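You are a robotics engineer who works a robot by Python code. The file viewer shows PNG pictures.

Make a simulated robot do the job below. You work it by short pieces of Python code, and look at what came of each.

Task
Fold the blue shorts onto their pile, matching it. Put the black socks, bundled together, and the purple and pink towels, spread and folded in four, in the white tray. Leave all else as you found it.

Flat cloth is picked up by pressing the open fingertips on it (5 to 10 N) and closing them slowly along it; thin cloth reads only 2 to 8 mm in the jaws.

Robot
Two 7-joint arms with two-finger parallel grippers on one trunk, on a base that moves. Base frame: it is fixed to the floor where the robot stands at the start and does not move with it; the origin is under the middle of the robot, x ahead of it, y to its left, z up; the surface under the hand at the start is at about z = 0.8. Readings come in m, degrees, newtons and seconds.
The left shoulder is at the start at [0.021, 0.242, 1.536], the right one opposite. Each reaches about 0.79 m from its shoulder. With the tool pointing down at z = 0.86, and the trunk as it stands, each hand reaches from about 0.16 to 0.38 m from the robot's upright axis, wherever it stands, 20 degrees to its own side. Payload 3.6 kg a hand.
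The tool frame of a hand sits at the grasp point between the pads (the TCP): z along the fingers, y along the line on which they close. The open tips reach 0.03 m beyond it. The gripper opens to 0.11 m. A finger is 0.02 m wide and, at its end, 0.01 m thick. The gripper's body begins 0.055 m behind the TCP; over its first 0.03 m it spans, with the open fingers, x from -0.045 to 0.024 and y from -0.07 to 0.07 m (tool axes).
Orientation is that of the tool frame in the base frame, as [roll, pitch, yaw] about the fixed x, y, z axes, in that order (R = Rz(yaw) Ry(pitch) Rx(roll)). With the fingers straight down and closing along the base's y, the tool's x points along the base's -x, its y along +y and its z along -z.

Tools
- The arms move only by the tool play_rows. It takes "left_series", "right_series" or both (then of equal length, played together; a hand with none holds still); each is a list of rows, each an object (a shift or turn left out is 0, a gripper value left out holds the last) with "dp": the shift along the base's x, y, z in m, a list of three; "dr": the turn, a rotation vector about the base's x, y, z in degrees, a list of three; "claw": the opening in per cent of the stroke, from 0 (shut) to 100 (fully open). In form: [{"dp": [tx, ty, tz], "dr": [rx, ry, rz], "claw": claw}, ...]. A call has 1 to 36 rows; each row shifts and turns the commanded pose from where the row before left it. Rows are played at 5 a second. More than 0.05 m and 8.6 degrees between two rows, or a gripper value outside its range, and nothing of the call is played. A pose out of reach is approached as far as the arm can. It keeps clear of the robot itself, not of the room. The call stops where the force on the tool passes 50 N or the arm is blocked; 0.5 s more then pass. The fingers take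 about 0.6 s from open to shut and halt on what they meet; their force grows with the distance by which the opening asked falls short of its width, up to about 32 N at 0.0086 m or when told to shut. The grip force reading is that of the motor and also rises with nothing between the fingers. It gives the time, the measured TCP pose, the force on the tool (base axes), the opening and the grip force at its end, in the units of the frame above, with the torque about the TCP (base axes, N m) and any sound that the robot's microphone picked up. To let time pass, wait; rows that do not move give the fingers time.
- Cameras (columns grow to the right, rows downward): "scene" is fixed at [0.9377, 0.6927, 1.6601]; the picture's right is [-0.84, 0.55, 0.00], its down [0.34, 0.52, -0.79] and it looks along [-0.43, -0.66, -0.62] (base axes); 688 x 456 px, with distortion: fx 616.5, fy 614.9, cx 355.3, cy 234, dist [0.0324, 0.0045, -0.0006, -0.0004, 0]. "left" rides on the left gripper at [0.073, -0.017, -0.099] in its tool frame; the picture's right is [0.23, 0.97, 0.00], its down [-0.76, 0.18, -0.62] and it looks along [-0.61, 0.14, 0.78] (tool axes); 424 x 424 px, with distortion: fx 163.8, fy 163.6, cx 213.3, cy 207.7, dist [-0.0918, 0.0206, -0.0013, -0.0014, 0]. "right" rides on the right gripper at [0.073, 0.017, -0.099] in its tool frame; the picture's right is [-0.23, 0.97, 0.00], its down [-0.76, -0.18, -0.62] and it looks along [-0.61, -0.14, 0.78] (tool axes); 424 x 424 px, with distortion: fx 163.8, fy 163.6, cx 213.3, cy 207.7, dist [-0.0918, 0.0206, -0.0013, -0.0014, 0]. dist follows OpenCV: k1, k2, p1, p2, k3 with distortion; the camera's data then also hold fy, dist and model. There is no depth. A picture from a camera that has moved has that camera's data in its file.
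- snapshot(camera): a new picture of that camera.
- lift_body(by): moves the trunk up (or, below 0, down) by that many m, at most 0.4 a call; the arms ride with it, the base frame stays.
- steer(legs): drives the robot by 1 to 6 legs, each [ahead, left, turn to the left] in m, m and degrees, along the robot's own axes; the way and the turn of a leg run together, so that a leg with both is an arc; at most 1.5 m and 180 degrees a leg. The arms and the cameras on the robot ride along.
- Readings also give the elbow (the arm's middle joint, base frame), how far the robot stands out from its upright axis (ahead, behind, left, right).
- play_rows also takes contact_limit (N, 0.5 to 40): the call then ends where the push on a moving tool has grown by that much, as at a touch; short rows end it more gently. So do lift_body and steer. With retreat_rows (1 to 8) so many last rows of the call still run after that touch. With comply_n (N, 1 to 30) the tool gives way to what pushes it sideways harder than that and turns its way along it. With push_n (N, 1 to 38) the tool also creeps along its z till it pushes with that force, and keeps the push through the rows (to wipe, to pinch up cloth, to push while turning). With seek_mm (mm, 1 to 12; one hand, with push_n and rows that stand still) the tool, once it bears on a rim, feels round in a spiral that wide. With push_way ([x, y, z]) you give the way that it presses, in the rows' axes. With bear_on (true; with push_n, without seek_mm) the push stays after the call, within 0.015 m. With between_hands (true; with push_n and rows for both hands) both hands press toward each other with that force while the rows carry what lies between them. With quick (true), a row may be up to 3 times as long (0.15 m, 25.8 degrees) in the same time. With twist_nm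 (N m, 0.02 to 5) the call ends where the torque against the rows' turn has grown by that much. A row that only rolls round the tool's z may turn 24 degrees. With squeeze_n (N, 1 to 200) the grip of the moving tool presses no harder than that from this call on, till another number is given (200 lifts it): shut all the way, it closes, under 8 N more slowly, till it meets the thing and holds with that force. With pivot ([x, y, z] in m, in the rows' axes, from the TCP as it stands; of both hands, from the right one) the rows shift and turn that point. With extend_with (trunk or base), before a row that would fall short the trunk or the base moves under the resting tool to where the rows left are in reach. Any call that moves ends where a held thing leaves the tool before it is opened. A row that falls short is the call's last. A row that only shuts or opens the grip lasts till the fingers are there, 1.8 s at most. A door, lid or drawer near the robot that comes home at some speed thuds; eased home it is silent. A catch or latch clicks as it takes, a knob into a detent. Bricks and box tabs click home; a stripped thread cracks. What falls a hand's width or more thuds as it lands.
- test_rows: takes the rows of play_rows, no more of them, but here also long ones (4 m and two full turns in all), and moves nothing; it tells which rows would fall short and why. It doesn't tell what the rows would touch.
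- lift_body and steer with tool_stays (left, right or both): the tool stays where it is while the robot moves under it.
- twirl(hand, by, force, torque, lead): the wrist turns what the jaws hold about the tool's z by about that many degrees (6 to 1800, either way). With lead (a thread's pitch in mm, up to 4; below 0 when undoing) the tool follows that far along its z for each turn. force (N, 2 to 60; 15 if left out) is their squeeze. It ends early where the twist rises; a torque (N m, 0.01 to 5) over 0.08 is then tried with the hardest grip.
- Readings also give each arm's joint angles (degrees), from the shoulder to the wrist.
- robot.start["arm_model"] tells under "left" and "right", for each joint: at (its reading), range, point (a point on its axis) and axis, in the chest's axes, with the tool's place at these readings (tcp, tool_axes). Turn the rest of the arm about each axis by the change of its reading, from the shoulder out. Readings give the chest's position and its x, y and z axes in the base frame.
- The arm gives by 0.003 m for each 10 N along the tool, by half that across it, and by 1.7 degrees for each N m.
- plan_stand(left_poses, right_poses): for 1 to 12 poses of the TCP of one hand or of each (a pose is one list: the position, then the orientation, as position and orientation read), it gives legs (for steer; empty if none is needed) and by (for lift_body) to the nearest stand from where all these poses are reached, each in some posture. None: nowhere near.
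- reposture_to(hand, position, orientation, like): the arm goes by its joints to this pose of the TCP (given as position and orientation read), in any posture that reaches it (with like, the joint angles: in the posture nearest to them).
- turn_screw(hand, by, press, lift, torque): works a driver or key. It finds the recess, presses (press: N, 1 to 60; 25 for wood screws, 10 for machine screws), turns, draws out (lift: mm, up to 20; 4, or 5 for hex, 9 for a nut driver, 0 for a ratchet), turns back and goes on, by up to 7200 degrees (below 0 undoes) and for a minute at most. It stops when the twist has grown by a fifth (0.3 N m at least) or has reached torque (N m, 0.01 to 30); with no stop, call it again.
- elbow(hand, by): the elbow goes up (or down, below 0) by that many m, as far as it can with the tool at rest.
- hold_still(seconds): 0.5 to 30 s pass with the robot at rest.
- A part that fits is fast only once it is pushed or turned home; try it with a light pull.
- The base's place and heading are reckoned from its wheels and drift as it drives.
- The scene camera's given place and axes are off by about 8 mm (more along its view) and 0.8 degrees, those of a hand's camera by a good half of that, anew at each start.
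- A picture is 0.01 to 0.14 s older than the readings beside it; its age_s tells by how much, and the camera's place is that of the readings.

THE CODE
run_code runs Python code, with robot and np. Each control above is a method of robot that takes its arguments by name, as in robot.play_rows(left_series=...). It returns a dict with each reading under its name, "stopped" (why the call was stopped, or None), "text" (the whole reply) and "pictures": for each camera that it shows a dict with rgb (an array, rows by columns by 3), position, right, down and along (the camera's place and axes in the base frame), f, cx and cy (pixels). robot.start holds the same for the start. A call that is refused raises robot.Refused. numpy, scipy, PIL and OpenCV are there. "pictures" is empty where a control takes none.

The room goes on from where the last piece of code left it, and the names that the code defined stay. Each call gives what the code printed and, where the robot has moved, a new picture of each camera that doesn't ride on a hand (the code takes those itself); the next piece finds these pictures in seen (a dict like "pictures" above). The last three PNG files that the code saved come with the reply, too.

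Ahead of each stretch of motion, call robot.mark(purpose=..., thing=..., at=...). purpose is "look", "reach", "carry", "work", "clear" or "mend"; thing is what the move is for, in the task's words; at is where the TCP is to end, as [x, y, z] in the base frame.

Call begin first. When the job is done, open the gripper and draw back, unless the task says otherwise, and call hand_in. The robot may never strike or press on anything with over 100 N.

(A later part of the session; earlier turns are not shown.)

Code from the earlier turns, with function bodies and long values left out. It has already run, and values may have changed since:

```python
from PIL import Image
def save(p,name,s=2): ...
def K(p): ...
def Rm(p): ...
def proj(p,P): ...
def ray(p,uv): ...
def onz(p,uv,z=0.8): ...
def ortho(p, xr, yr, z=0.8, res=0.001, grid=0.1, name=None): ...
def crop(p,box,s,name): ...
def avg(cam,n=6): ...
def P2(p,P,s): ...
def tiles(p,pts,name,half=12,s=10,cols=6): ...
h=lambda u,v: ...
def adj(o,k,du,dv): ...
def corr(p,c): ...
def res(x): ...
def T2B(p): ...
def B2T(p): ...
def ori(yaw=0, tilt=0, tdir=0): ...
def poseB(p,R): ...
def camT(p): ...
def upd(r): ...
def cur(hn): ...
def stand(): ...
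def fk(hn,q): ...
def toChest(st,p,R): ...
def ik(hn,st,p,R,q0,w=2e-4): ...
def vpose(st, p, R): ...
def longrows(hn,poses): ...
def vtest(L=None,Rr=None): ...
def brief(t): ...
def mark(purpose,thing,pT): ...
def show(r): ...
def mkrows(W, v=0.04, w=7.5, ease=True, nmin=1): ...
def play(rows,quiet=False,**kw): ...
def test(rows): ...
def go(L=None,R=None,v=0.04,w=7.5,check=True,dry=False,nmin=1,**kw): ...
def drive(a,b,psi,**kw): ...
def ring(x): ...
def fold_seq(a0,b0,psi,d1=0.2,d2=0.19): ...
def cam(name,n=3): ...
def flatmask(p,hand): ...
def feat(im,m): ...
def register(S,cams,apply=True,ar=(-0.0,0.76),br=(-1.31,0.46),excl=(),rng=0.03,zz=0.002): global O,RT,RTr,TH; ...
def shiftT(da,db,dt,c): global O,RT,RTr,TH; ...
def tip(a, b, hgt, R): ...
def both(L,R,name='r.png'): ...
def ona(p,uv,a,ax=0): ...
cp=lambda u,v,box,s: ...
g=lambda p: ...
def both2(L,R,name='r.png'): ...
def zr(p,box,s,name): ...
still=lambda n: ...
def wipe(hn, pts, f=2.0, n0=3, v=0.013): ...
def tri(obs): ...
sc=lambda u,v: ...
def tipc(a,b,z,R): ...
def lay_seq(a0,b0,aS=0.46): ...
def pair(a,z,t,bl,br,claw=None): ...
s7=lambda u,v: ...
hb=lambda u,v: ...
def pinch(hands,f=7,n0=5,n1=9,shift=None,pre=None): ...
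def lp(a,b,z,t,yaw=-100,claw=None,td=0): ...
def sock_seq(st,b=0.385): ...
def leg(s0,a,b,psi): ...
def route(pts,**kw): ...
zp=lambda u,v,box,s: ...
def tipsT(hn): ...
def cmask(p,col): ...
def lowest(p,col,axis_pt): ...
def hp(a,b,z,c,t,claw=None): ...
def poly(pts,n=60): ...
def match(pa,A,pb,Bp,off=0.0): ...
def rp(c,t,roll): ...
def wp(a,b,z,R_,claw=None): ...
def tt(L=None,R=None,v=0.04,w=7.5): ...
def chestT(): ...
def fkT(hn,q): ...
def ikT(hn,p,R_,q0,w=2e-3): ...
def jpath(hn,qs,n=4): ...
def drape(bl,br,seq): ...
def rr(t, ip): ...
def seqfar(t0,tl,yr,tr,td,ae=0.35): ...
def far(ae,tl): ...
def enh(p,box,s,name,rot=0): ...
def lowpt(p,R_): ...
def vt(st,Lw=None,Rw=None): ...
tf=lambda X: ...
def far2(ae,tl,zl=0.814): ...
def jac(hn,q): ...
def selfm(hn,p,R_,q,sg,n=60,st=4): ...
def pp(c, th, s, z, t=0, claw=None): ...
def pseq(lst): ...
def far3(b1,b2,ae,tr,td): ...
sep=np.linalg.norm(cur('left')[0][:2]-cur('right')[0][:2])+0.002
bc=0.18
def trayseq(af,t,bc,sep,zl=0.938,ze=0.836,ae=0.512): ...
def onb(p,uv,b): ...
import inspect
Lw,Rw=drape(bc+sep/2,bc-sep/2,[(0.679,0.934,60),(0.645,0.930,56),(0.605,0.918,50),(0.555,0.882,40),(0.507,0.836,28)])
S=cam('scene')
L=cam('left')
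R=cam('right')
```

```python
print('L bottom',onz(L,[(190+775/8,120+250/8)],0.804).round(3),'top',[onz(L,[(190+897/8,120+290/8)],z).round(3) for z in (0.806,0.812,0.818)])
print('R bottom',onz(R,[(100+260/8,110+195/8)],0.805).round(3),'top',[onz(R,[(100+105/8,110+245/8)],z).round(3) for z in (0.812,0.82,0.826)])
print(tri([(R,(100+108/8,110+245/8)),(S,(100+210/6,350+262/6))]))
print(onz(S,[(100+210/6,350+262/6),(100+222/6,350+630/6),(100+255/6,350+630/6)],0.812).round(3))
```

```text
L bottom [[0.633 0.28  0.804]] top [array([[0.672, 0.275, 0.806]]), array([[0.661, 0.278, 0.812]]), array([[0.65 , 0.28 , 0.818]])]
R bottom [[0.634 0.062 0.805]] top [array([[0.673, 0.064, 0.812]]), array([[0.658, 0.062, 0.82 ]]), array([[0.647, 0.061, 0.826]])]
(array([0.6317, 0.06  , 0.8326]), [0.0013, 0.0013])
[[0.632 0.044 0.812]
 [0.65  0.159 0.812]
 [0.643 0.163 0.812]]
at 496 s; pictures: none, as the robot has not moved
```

```python
bl,br=bc+sep/2,bc-sep/2
seq=[pair(0.502,0.829,25,bl,br,0),pair(0.501,0.831,25,bl,br,22)]
mark('clear','purple towel',pair(0.47,0.95,20,bl,br)[0][0])
r=go(L=[seq[0][0]],R=[seq[0][1]],v=0.01,quiet=True)
r=go(L=[seq[1][0]],R=[seq[1][1]],nmin=3,quiet=True)
seq=[pair(0.492,0.855,25,bl,br,24),pair(0.47,0.95,20,bl,br,36)]
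r=go(L=[s_[0] for s_ in seq],R=[s_[1] for s_ in seq],v=0.03)
S=cam('scene'); L=cam('left'); R=cam('right')
both(L,R)
Image.fromarray(np.hstack([ortho(L,(0.42,0.82),(0.0,0.48),0.815,0.0007,0.05),ortho(R,(0.42,0.82),(0.0,0.48),0.815,0.0007,0.05)])).save('o.png')
ortho(g(R),(0.35,0.70),(-0.38,0.05),0.805,0.0005,0.05,'p.png');
```

```text
t 499.5 stopped: None | stand [-0.136  0.156  0.073  1.204]
  left [0.4596 0.2564 0.9784] z-axis [ 0.34  0.   -0.94] w 0.0377 gf 0.1 F [0.7, -0.1, 0.0] q [  83.   21.  -76.   83.   91. -104.    1.] elb [0.22 0.49 1.13]
  right [0.459  0.1034 0.9781] z-axis [ 0.34  0.01 -0.94] w 0.0383 gf 0.1 F [0.0, -0.8, 0.5] q [  73.   11.  -60.   80.   83. -118.    4.] elb [ 0.22 -0.12  1.08]
  >> ["left joints allow a turn about the tool's z of: [170.0, -170.0]", "right joints allow a turn about the tool's z of: [170.0, -170.0]"]
at 500 s; pictures: scene, r.png, o.png, p.png
```

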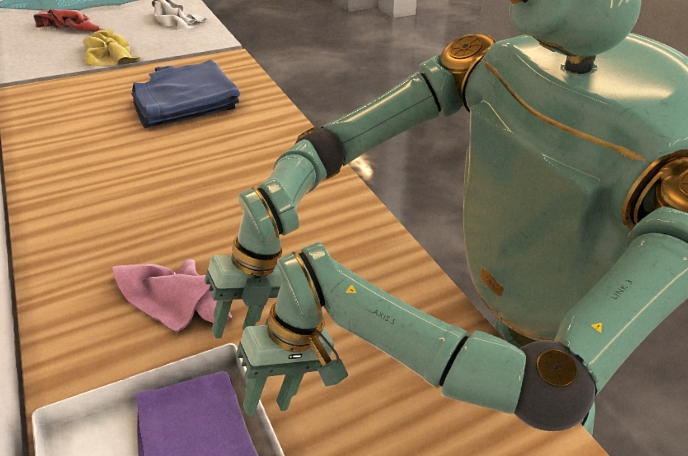

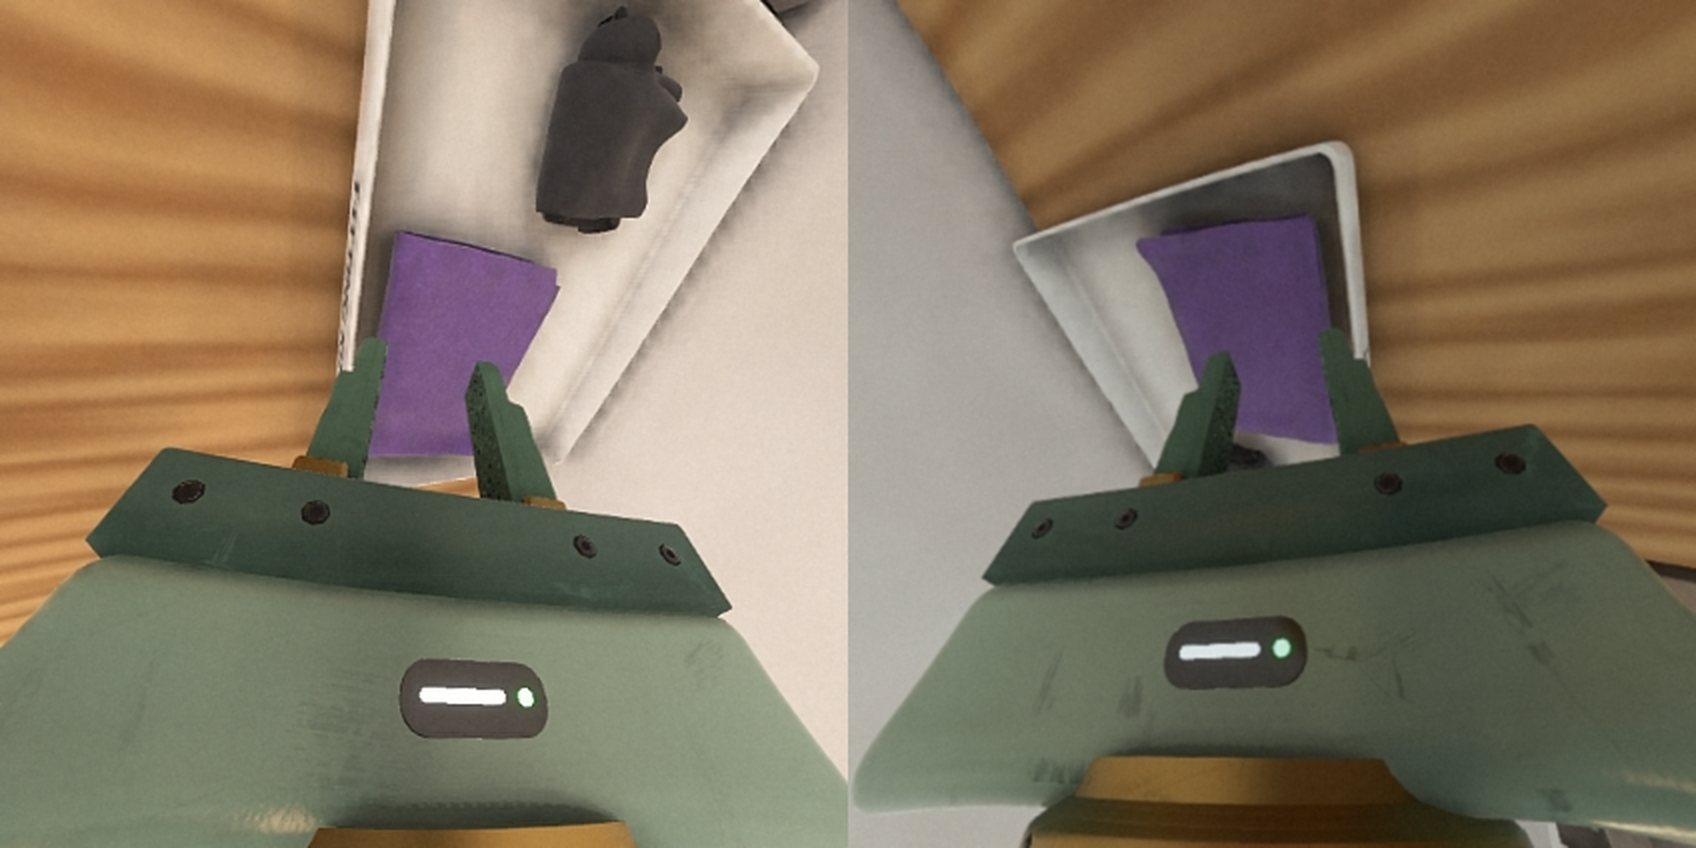

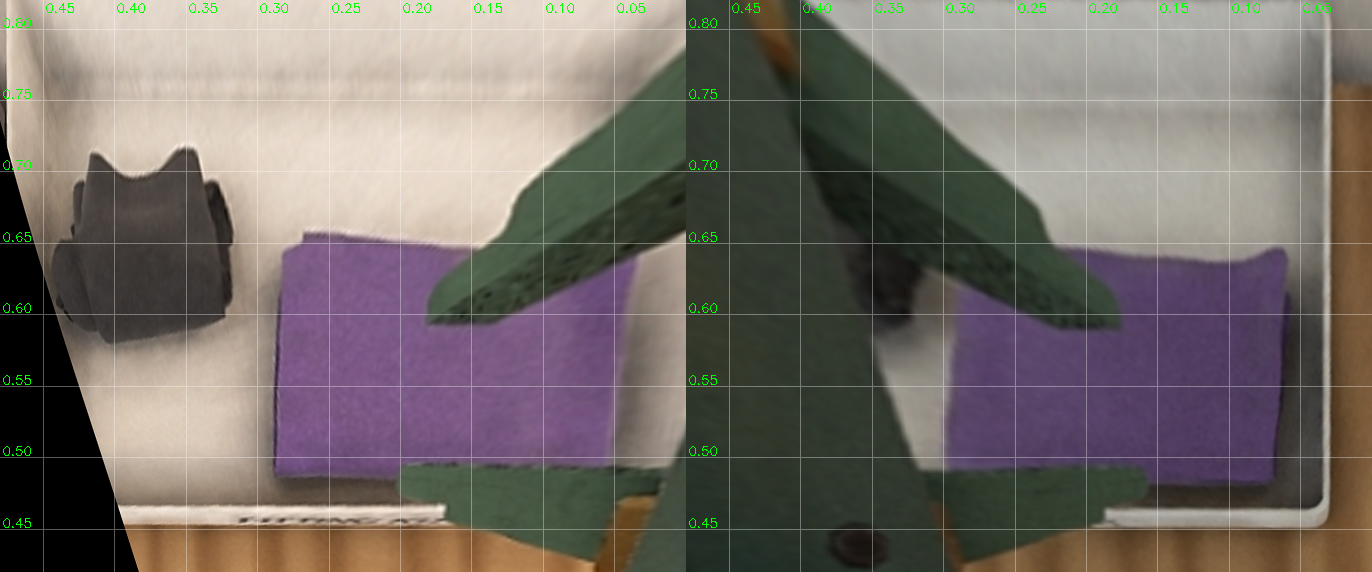

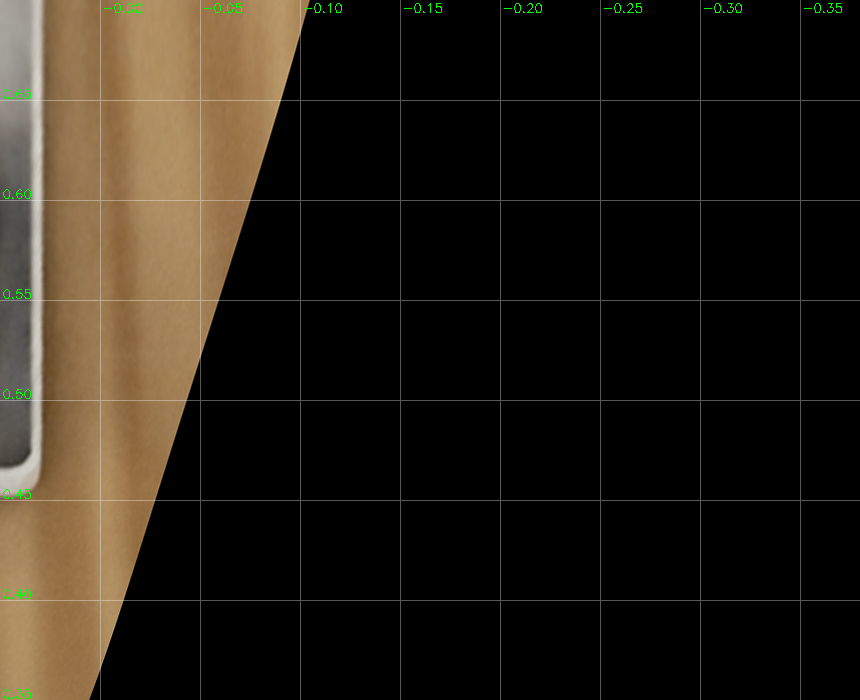

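```python
S=cam('scene',5)
zr(S,(95,240,255,350),8,'a.png'); ortho(g(S),(0.35,0.70),(-0.38,0.05),0.80,0.0005,0.05,'p.png')
for t in (10,15,20,25,30):
    for yaw,td in ((0,0),):
        print(t,yaw,brief(tt(R=[wp(0.51,-0.06,0.88,ori(yaw,t,td)),wp(0.535,-0.085,0.797,ori(yaw,t,td))])))
```

```text
10 0 every row is in reach
15 0 every row is in reach
20 0 every row is in reach
25 0 every row is in reach
30 0 every row is in reach
at 500 s; pictures: scene, a.png, p.png
```

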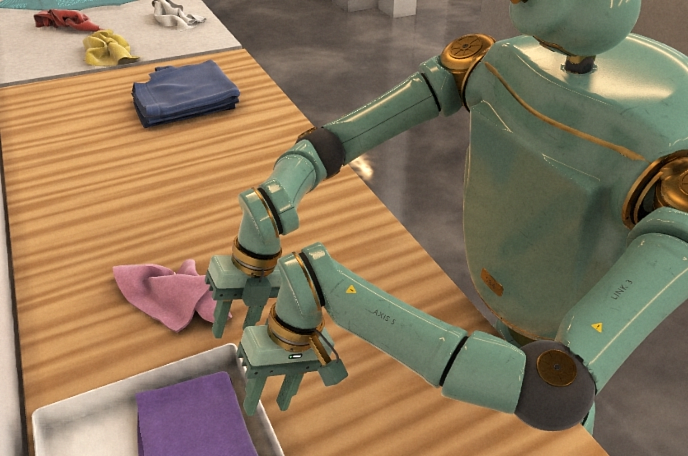

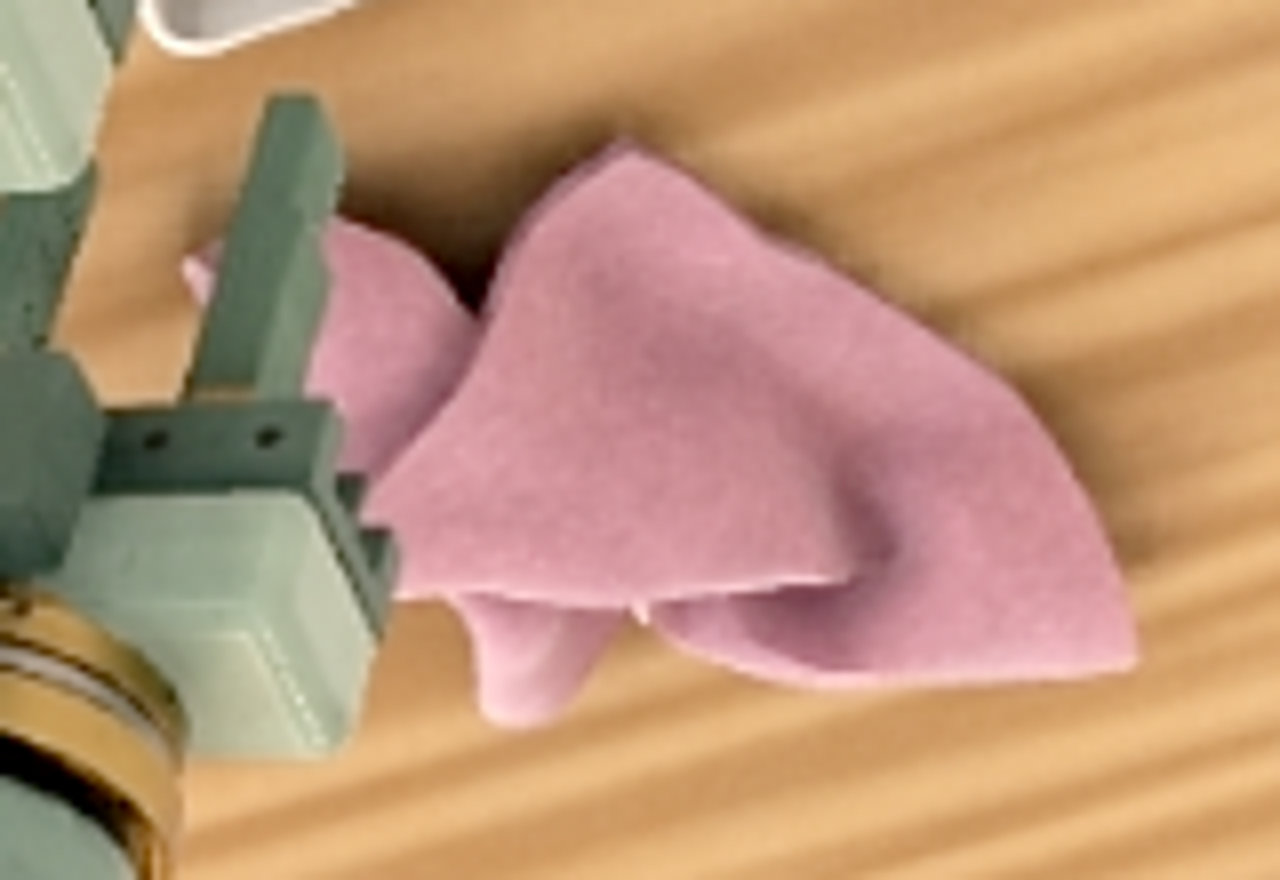

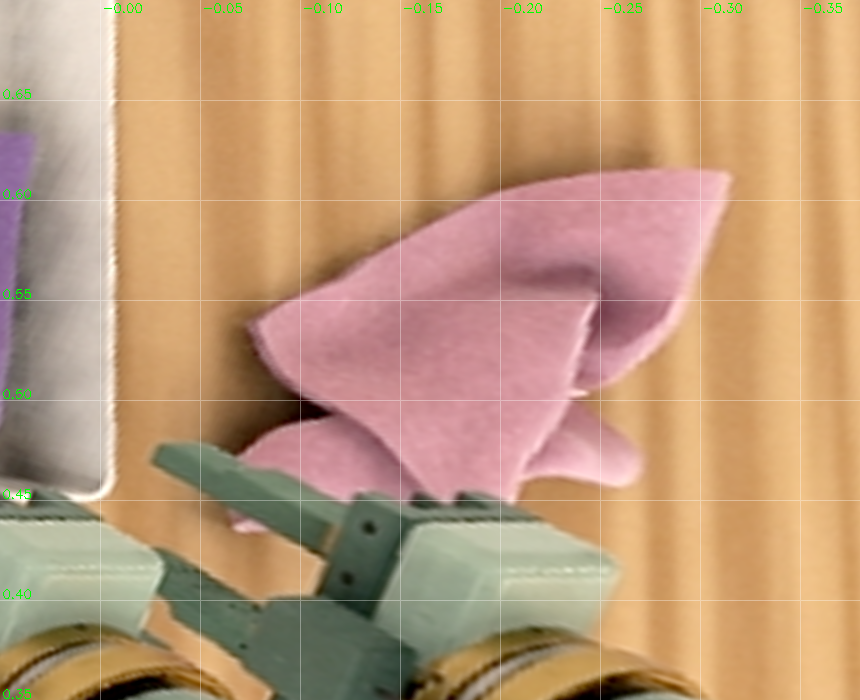

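```python
Rw=[wp(0.47,0.02,0.94,ori(45,15,0),40),wp(0.505,-0.08,0.895,ori(-5,12,0),42)]
Lw=[wp(0.42,0.28,0.98,ori(-80,20,0),36),wp(0.33,0.31,1.02,ori(-70,25,-20),36)]
print(brief(tt(Lw,Rw)))
mark('reach','pink towel',Rw[-1][0])
r=go(L=Lw,R=Rw)
S=cam('scene'); R=cam('right',5)
save(g(R),'r.png',2.5); ortho(g(R),(0.40,0.68),(-0.33,0.02),0.80,0.0004,0.05,'p.png');
```

```text
every row is in reach
t 502.9 stopped: None | stand [-0.136  0.156  0.073  1.204]
  left [0.3178 0.3147 1.047 ] z-axis [ 0.4  -0.14 -0.91] w 0.0377 gf 0.0 F [0.4, -0.1, 0.1] q [  87.   48.  -74.  128.  101. -105.   40.] elb [0.15 0.61 1.17]
  right [ 0.499  -0.0805  0.9245] z-axis [ 0.21  0.   -0.98] w 0.0473 gf 0.1 F [-0.1, -0.5, 0.2] q [  68.   26.  -50.   67.   85. -110.   69.] elb [ 0.2  -0.2   1.07]
  >> ["left joints allow a turn about the tool's z of: [220.0, -130.0]", "right joints allow a turn about the tool's z of: [100.0, -240.0]"]
at 503 s; pictures: scene, r.png, p.png
```

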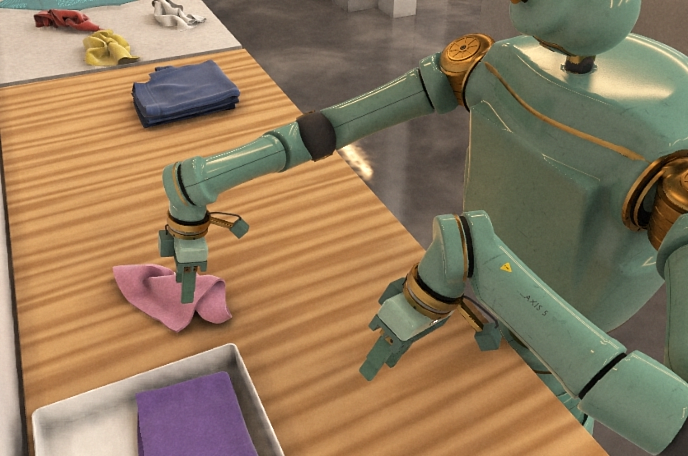

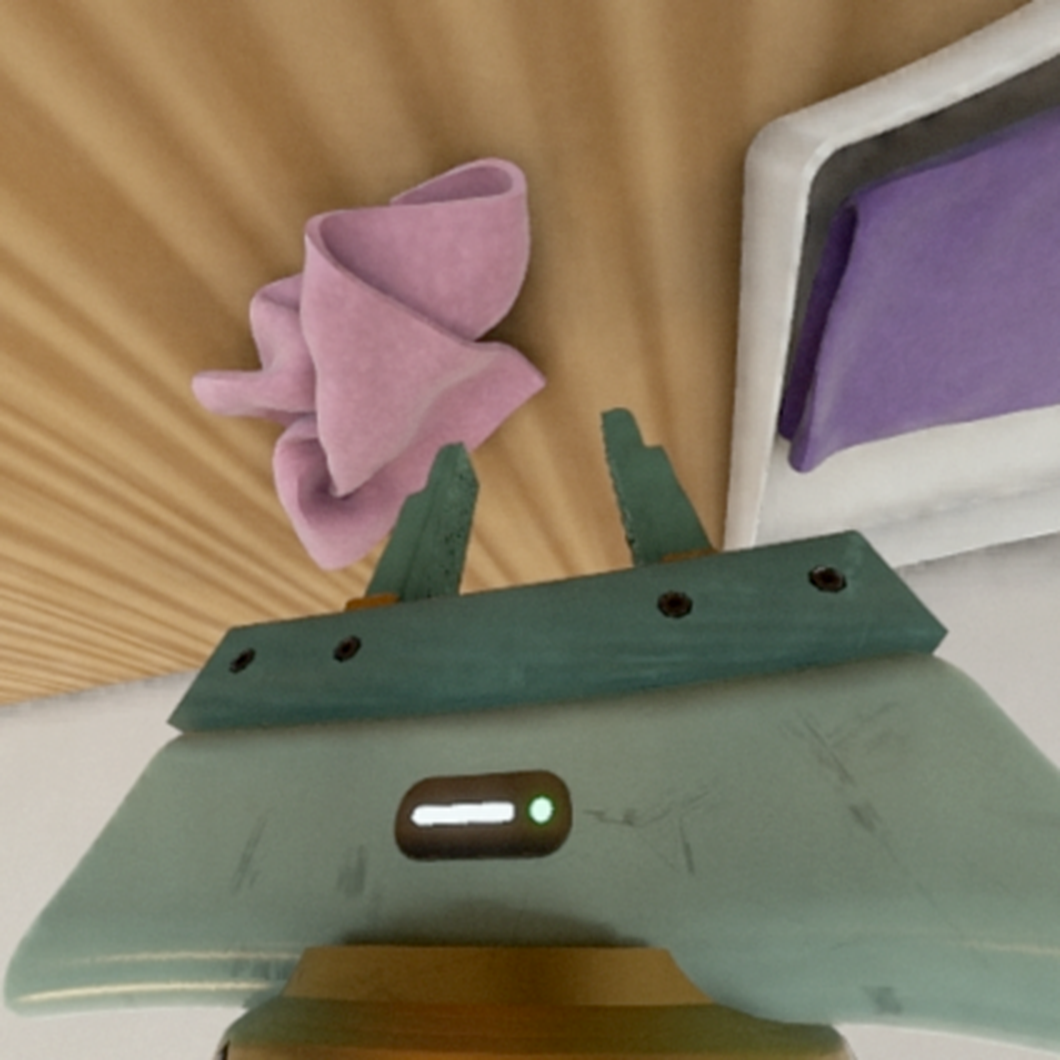

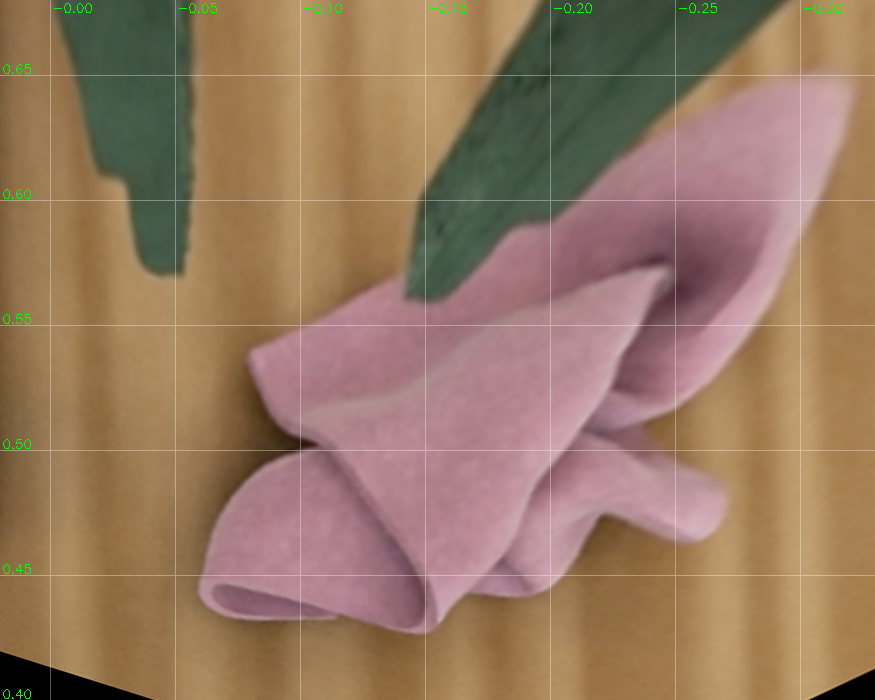

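```python
S=cam('scene',5)
crop(g(R),(160,110,240,190),10,'a.png'); crop(g(S),(140,285,220,345),10,'b.png')
print(tri([(R,(218.3,152.8)),(S,(177.0,332.5))]))
print(proj(S,np.array([[0.539,-0.079,0.80]])))
```

```text
(array([ 0.5389, -0.0778,  0.7968]), [0.0021, 0.0021])
[[175.4666 330.375 ]]
at 503 s; pictures: a.png, b.png
```

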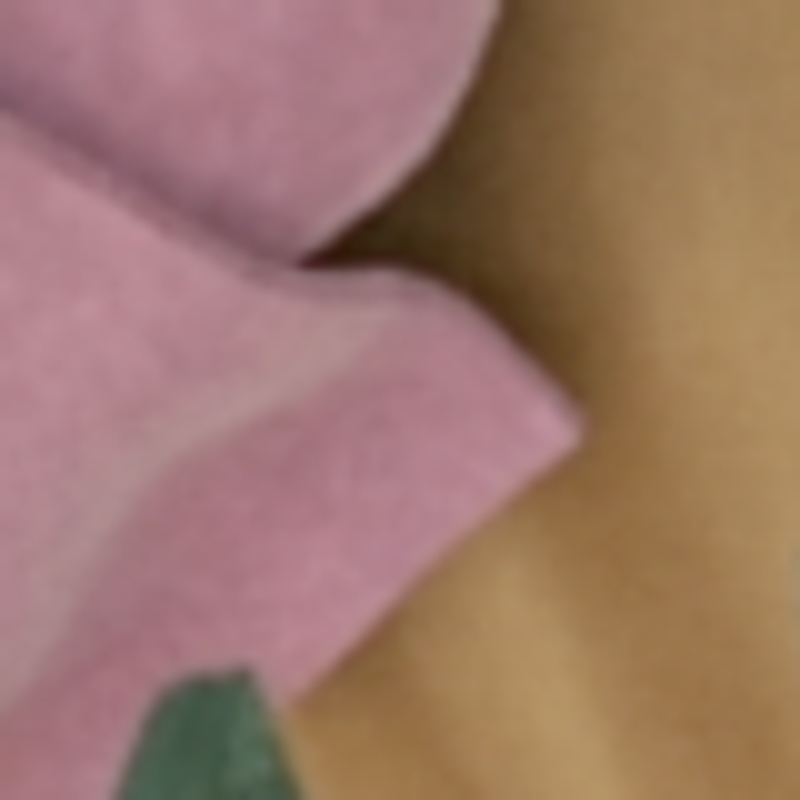

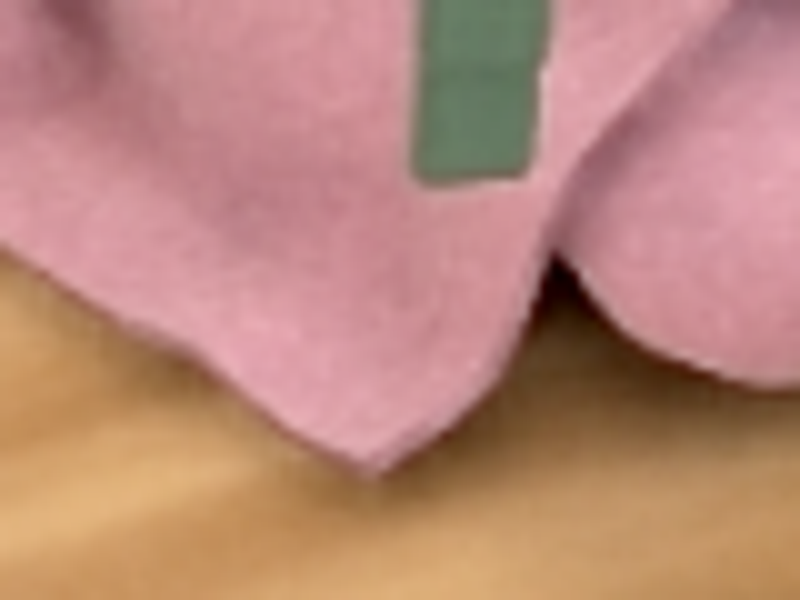

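```python
for t in (0,3,6,9):
    W=[wp(0.532,-0.091,0.85,ori(-10,t+3,-10),40),wp(0.5385,-0.094,0.812,ori(-10,t,-10),38)]
    res=brief(tt(R=W+[wp(0.5385,-0.094,0.790,ori(-10,t,-10),38)])); print(t,res)
    if 'every row' in res: break
mark('reach','pink towel',W[-1][0])
r=go(R=W,v=0.025)
R=cam('right'); save(g(R),'r.png',2.5)
```

```text
0 r row 3, 4 the arm is stretched 0.039/3.0
3 r row 3, 4 the arm is stretched 0.021/2.0
6 r row 3, 4 the arm is stretched 0.005/0.0
9 every row is in reach
t 504.7 stopped: None | stand [-0.136  0.156  0.073  1.204]
  left [0.318  0.3145 1.0469] z-axis [ 0.4  -0.14 -0.91] w 0.0377 gf 0.0 F [0.4, 0.0, 0.2] q [  87.   48.  -74.  128.  101. -105.   40.] elb [0.15 0.61 1.17]
  right [ 0.5337 -0.0929  0.8411] z-axis [ 0.15 -0.03 -0.99] w 0.0412 gf 0.0 F [0.0, -0.6, 0.2] q [ 72.  11. -52.  28.  73. -88.  48.] elb [ 0.22 -0.12  1.09]
  >> ["right joints allow a turn about the tool's z of: [120.0, -220.0]"]
at 505 s; pictures: scene, r.png
```

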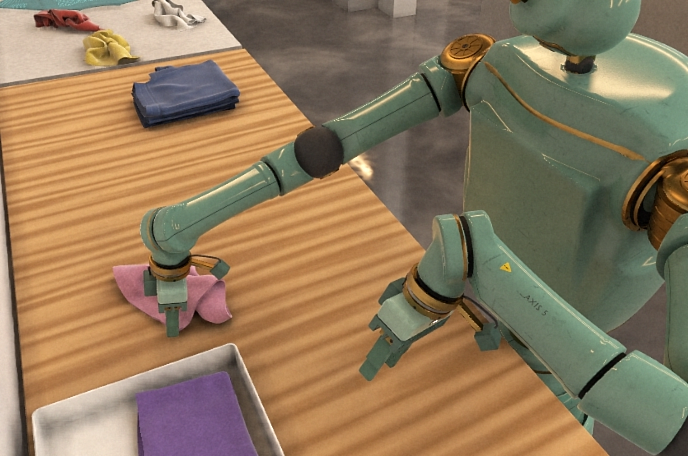

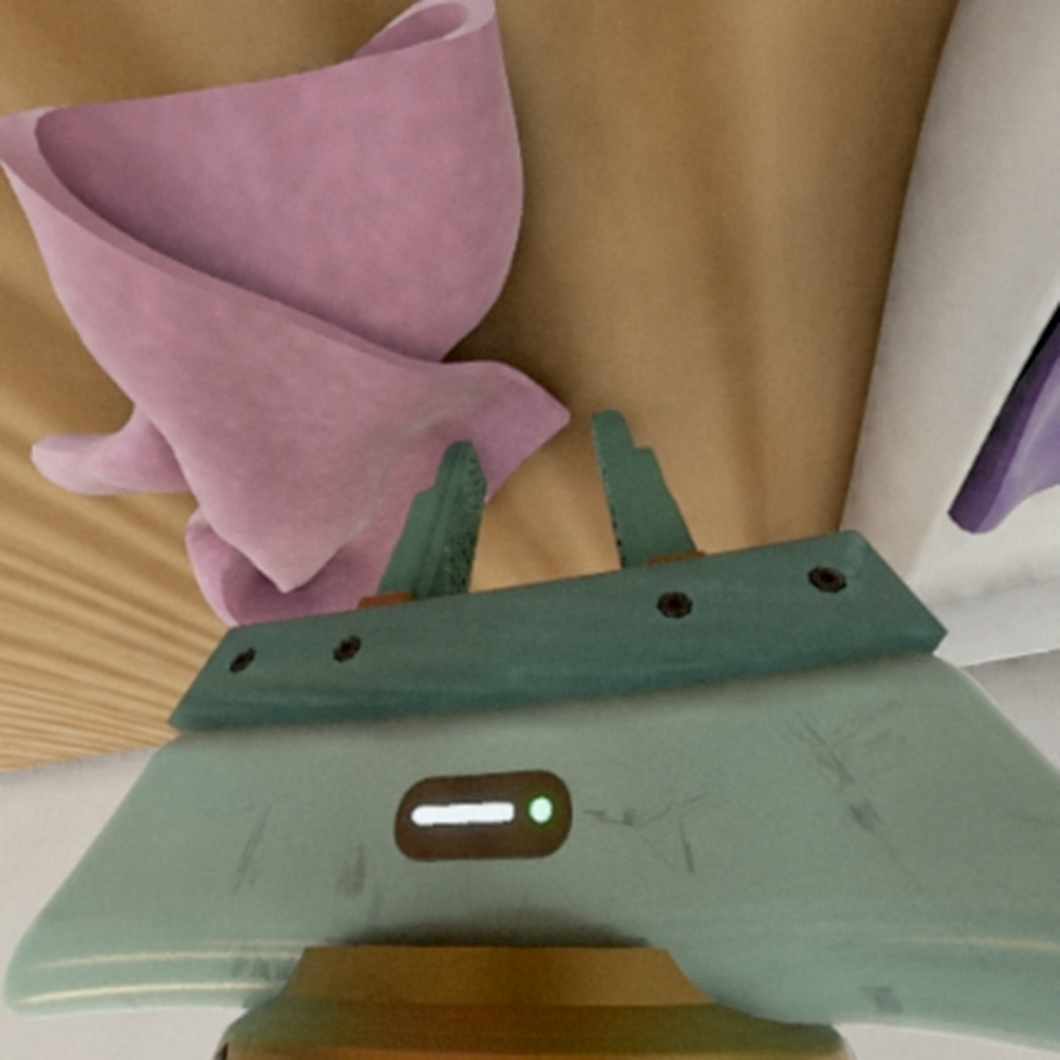

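```python
mark('work','pink towel',tipc(0.5385,-0.094,0.797,cur('right')[1]))
r=pinch(['right'],f=7,n0=6)
print(tipsT('right'))
R=cam('right'); save(g(R),'r.png',2.5)
```

```text
t 514.1 stopped: None | stand [-0.136  0.156  0.073  1.204]
  left [0.3174 0.3147 1.0471] z-axis [ 0.4  -0.14 -0.91] w 0.0377 gf 0.1 F [0.5, -0.1, 0.1] q [  87.   48.  -74.  128.  101. -105.   40.] elb [0.15 0.61 1.17]
  right [ 0.534  -0.0926  0.8326] z-axis [ 0.16 -0.02 -0.99] w 0.0058 gf 5.6 F [0.2, -1.1, 6.6] q [ 72.  10. -52.  26.  71. -85.  46.] elb [ 0.22 -0.12  1.09]
  >> ["right joints allow a turn about the tool's z of: [130.0, -220.0]"]
[array([ 0.5375, -0.1012,  0.803 ]), array([ 0.5402, -0.0856,  0.803 ])]
at 514 s; pictures: scene, r.png
```

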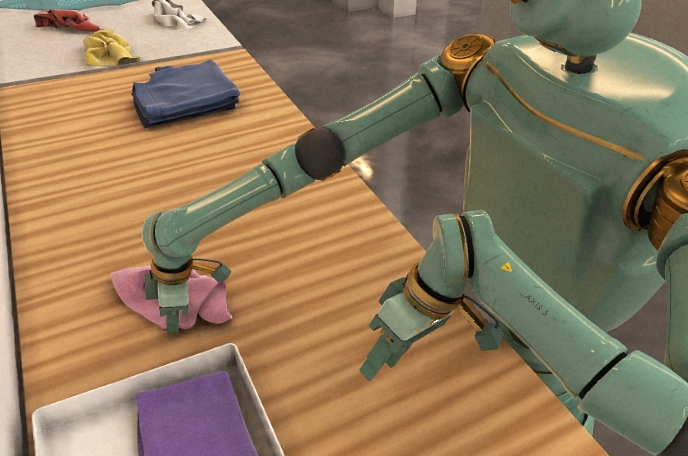

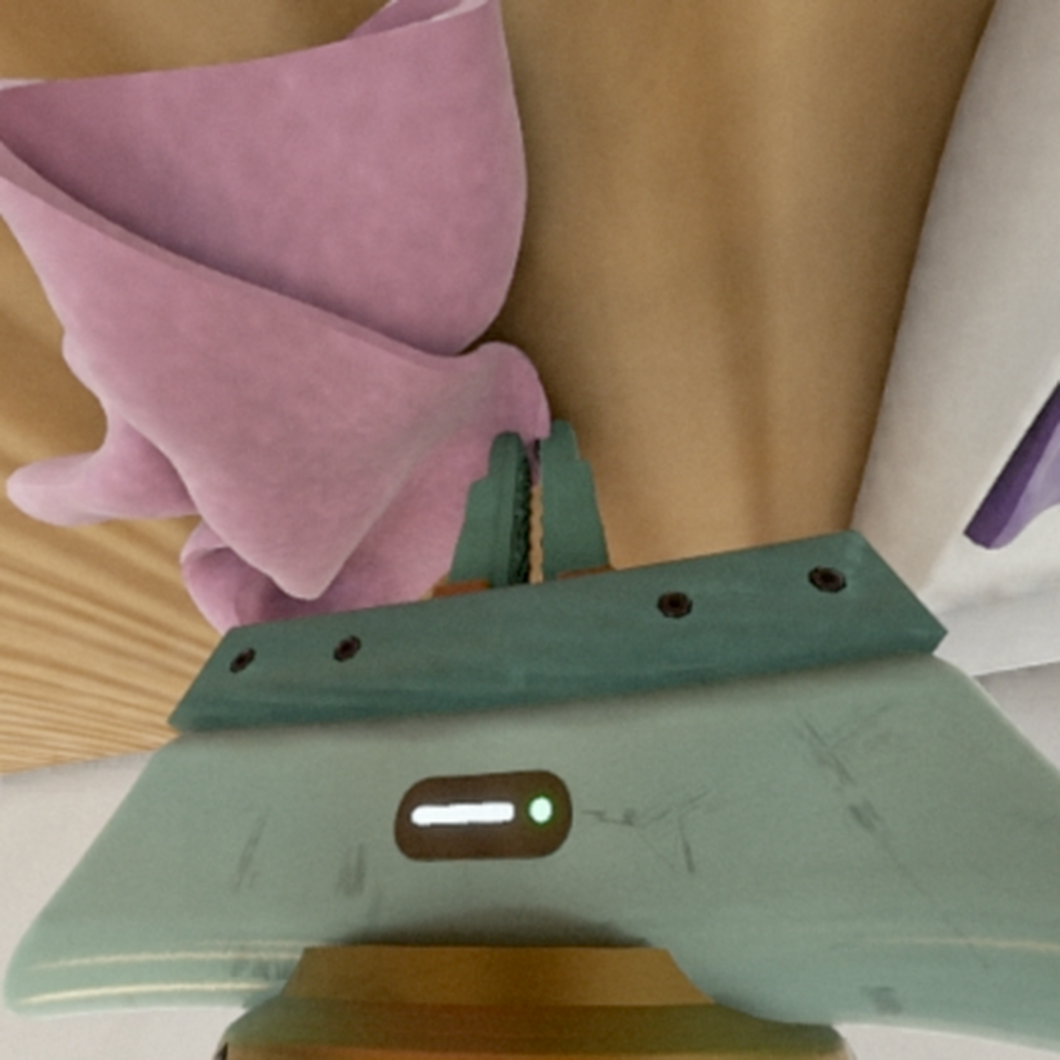

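```python
for t2,t3 in ((20,25),(30,40),(40,55)):
    W=[wp(0.535,-0.10,0.86,ori(-10,10,-10)),wp(0.49,-0.13,0.99,ori(-5,t2*0.7,0)),wp(0.39,-0.13,1.16,ori(0,t2,10)),wp(0.28,-0.04,1.30,ori(20,t3,25))]
    print(t2,t3,brief(tt(R=W)))
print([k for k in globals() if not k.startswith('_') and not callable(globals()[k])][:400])
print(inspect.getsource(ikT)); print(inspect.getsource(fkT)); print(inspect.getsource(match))
```

```text
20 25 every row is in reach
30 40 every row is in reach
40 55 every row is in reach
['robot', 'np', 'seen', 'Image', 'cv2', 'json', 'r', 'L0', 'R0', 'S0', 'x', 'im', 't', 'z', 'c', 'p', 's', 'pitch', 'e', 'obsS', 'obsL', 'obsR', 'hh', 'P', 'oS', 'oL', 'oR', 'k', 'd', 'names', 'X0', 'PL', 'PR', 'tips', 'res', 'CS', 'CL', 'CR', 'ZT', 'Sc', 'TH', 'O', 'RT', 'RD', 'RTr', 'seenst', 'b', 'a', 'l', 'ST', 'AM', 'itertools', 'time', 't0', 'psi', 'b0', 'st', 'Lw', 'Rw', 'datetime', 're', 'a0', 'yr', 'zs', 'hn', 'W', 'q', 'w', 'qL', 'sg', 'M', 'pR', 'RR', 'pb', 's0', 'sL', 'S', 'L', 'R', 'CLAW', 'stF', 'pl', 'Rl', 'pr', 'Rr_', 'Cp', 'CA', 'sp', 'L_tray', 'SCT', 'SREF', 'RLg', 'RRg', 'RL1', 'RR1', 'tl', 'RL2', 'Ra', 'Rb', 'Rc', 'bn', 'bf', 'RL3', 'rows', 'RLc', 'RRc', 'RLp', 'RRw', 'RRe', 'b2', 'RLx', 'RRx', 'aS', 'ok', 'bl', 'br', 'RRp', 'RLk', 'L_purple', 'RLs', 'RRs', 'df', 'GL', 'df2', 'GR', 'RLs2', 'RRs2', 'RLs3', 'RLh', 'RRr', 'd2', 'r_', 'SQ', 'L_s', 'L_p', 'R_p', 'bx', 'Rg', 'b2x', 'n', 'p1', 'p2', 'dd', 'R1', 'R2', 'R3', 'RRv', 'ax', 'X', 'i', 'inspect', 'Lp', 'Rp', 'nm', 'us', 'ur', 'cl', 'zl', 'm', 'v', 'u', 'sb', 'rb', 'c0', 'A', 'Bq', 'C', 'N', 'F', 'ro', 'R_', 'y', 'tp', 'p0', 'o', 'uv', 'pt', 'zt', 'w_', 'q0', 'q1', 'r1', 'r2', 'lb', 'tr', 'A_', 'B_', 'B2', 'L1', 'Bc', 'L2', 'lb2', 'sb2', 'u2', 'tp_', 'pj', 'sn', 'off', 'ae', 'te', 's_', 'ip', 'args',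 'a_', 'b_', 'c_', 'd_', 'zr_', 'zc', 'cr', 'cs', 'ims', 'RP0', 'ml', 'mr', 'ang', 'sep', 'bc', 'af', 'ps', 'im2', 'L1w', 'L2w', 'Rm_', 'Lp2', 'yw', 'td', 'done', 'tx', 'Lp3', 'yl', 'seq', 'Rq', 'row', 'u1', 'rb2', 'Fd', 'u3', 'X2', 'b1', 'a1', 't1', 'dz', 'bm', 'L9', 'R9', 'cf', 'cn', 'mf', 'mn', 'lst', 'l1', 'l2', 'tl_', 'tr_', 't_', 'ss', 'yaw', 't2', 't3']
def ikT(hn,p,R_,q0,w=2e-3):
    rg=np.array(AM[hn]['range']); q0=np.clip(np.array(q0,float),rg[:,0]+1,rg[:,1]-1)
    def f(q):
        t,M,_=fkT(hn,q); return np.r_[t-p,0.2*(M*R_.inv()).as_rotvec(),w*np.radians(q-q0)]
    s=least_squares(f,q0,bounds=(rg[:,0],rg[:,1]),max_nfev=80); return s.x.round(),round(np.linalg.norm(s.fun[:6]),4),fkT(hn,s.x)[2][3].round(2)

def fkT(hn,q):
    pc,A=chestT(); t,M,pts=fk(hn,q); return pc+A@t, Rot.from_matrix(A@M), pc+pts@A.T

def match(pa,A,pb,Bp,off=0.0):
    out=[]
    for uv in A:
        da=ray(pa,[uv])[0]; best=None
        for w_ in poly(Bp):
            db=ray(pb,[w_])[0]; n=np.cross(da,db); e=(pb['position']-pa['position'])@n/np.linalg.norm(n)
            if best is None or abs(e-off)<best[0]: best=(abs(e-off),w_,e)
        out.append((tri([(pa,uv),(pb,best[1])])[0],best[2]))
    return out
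at 514 s; pictures: scene
```

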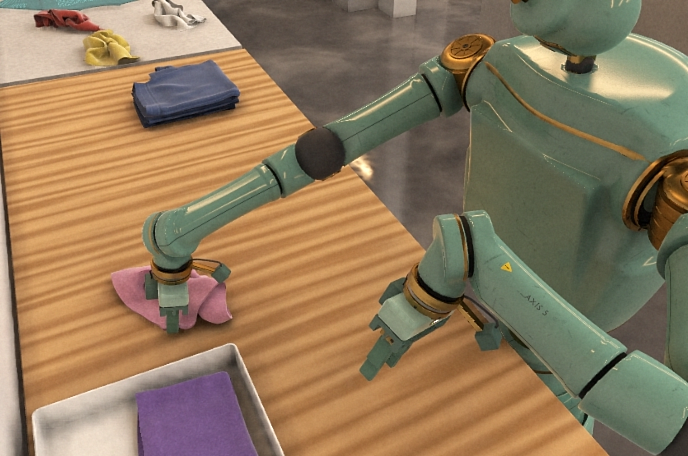

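```python
W=[wp(0.535,-0.10,0.86,ori(-10,10,-10)),wp(0.50,-0.13,0.99,ori(-5,14,0)),wp(0.42,-0.13,1.15,ori(5,20,10)),wp(0.33,-0.07,1.29,ori(20,25,25))]
mark('carry','pink towel',W[-1][0])
r=go(R=W,v=0.035)
robot.hold_still(seconds=1.0)
S=cam('scene',5); R=cam('right'); L=cam('left'); both(g(L),g(R)); crop(g(S),(100,0,400,330),3.2,'a.png')
```

```text
t 518.0 stopped: None | stand [-0.136  0.156  0.073  1.204]
  left [0.3178 0.3144 1.047 ] z-axis [ 0.4  -0.14 -0.91] w 0.0377 gf 0.0 F [0.6, 0.0, 0.1] q [  87.   48.  -74.  128.  101. -105.   40.] elb [0.16 0.61 1.17]
  right [ 0.3178 -0.0756  1.313 ] z-axis [ 0.38  0.18 -0.91] w 0.0052 gf 3.8 F [-0.3, -0.8, -0.4] q [ 121.   49.  -64.  102.  154. -137.   91.] elb [ 0.14 -0.3   1.3 ]
  >> ["right joints allow a turn about the tool's z of: [120.0, -280.0]"]
at 520 s; pictures: scene, r.png, a.png
```

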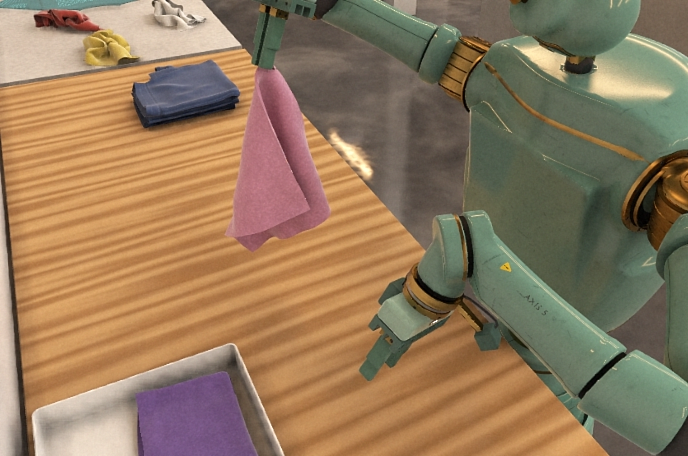

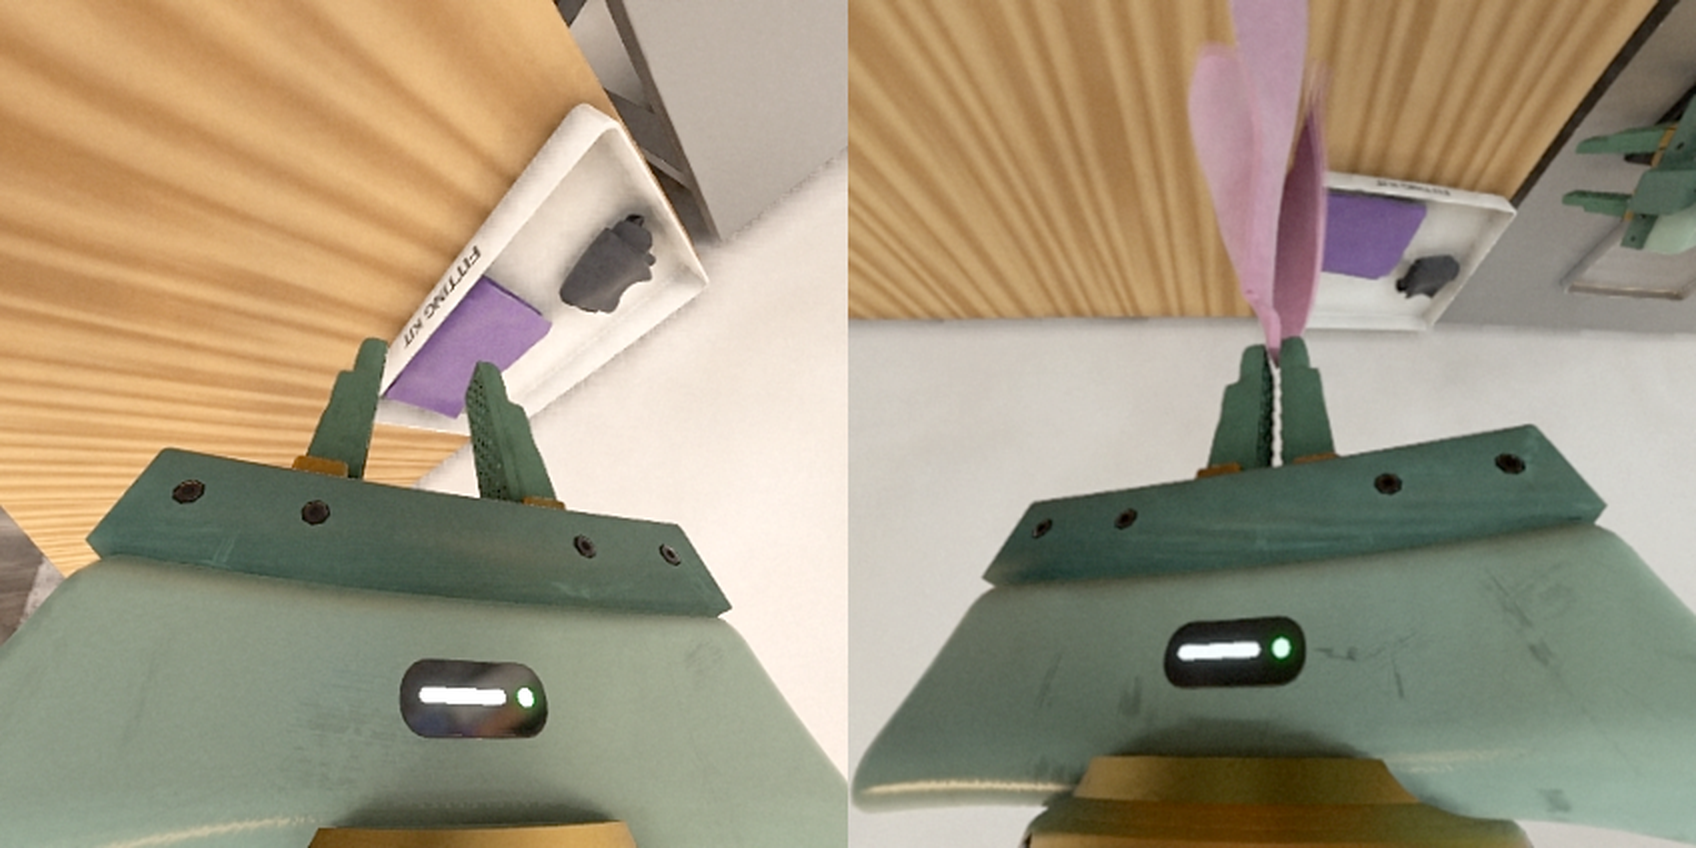

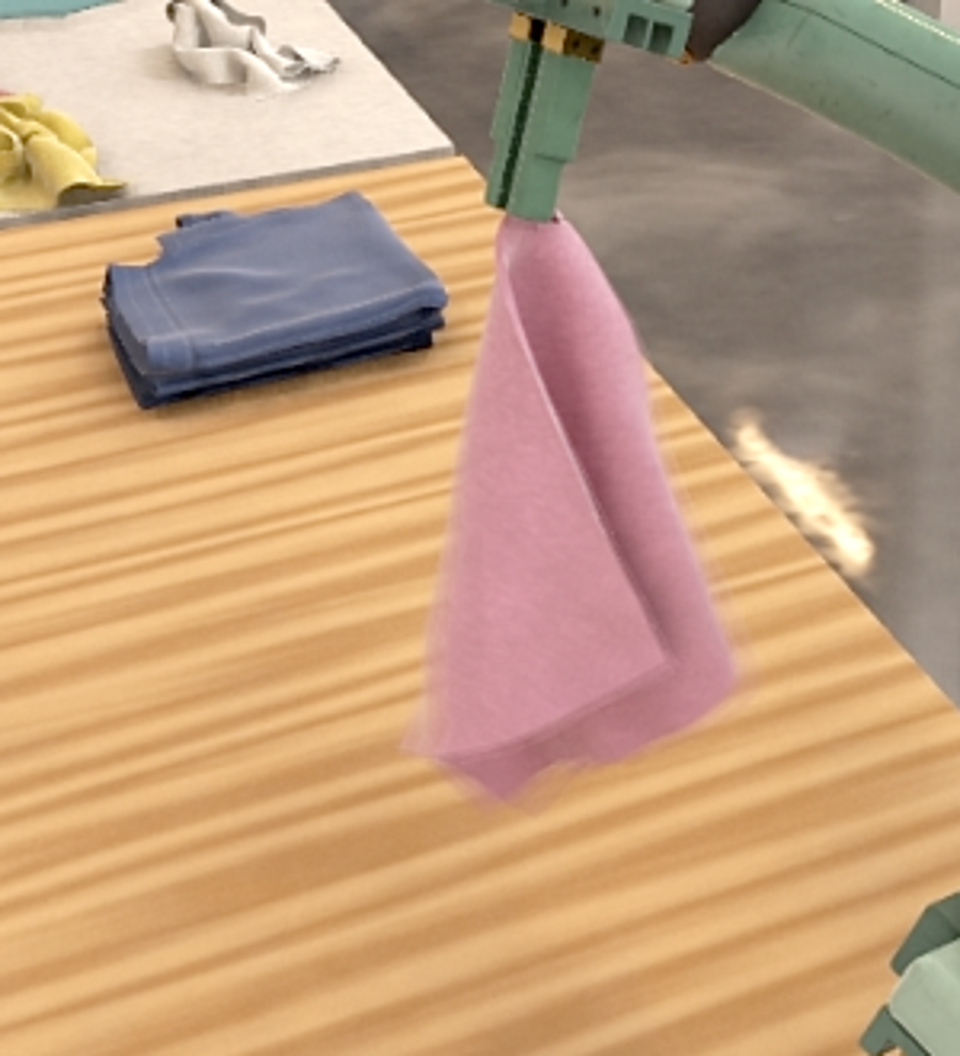

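```python
mark('carry','pink towel',cur('right')[0]+np.array([-0.109,-0.126,0]))
r=drive(-0.245,0.03,0)
robot.hold_still(seconds=2.0)
S=cam('scene',3); R=cam('right'); L=cam('left'); both(g(L),g(R)); print(proj(S,np.array(tipsT('right'))))
crop(g(S),(150,0,450,260),3.6,'a.png')
```

```text
t 522.8 stopped: None | stand [-0.241  0.035  0.573  1.204]
  left [0.2153 0.1938 1.0467] z-axis [ 0.4  -0.14 -0.91] w 0.0377 gf 0.1 F [0.5, 0.0, 0.3] q [  87.   48.  -74.  128.  101. -105.   40.] elb [0.05 0.49 1.17]
  right [ 0.2165 -0.1966  1.313 ] z-axis [ 0.38  0.18 -0.91] w 0.0052 gf 3.9 F [-0.1, -1.0, -0.1] q [ 121.   49.  -64.  102.  154. -137.   91.] elb [ 0.03 -0.42  1.3 ]
[[291.9613  25.7834]
 [298.0817  27.8028]]
at 526 s; pictures: scene, r.png, a.png
```

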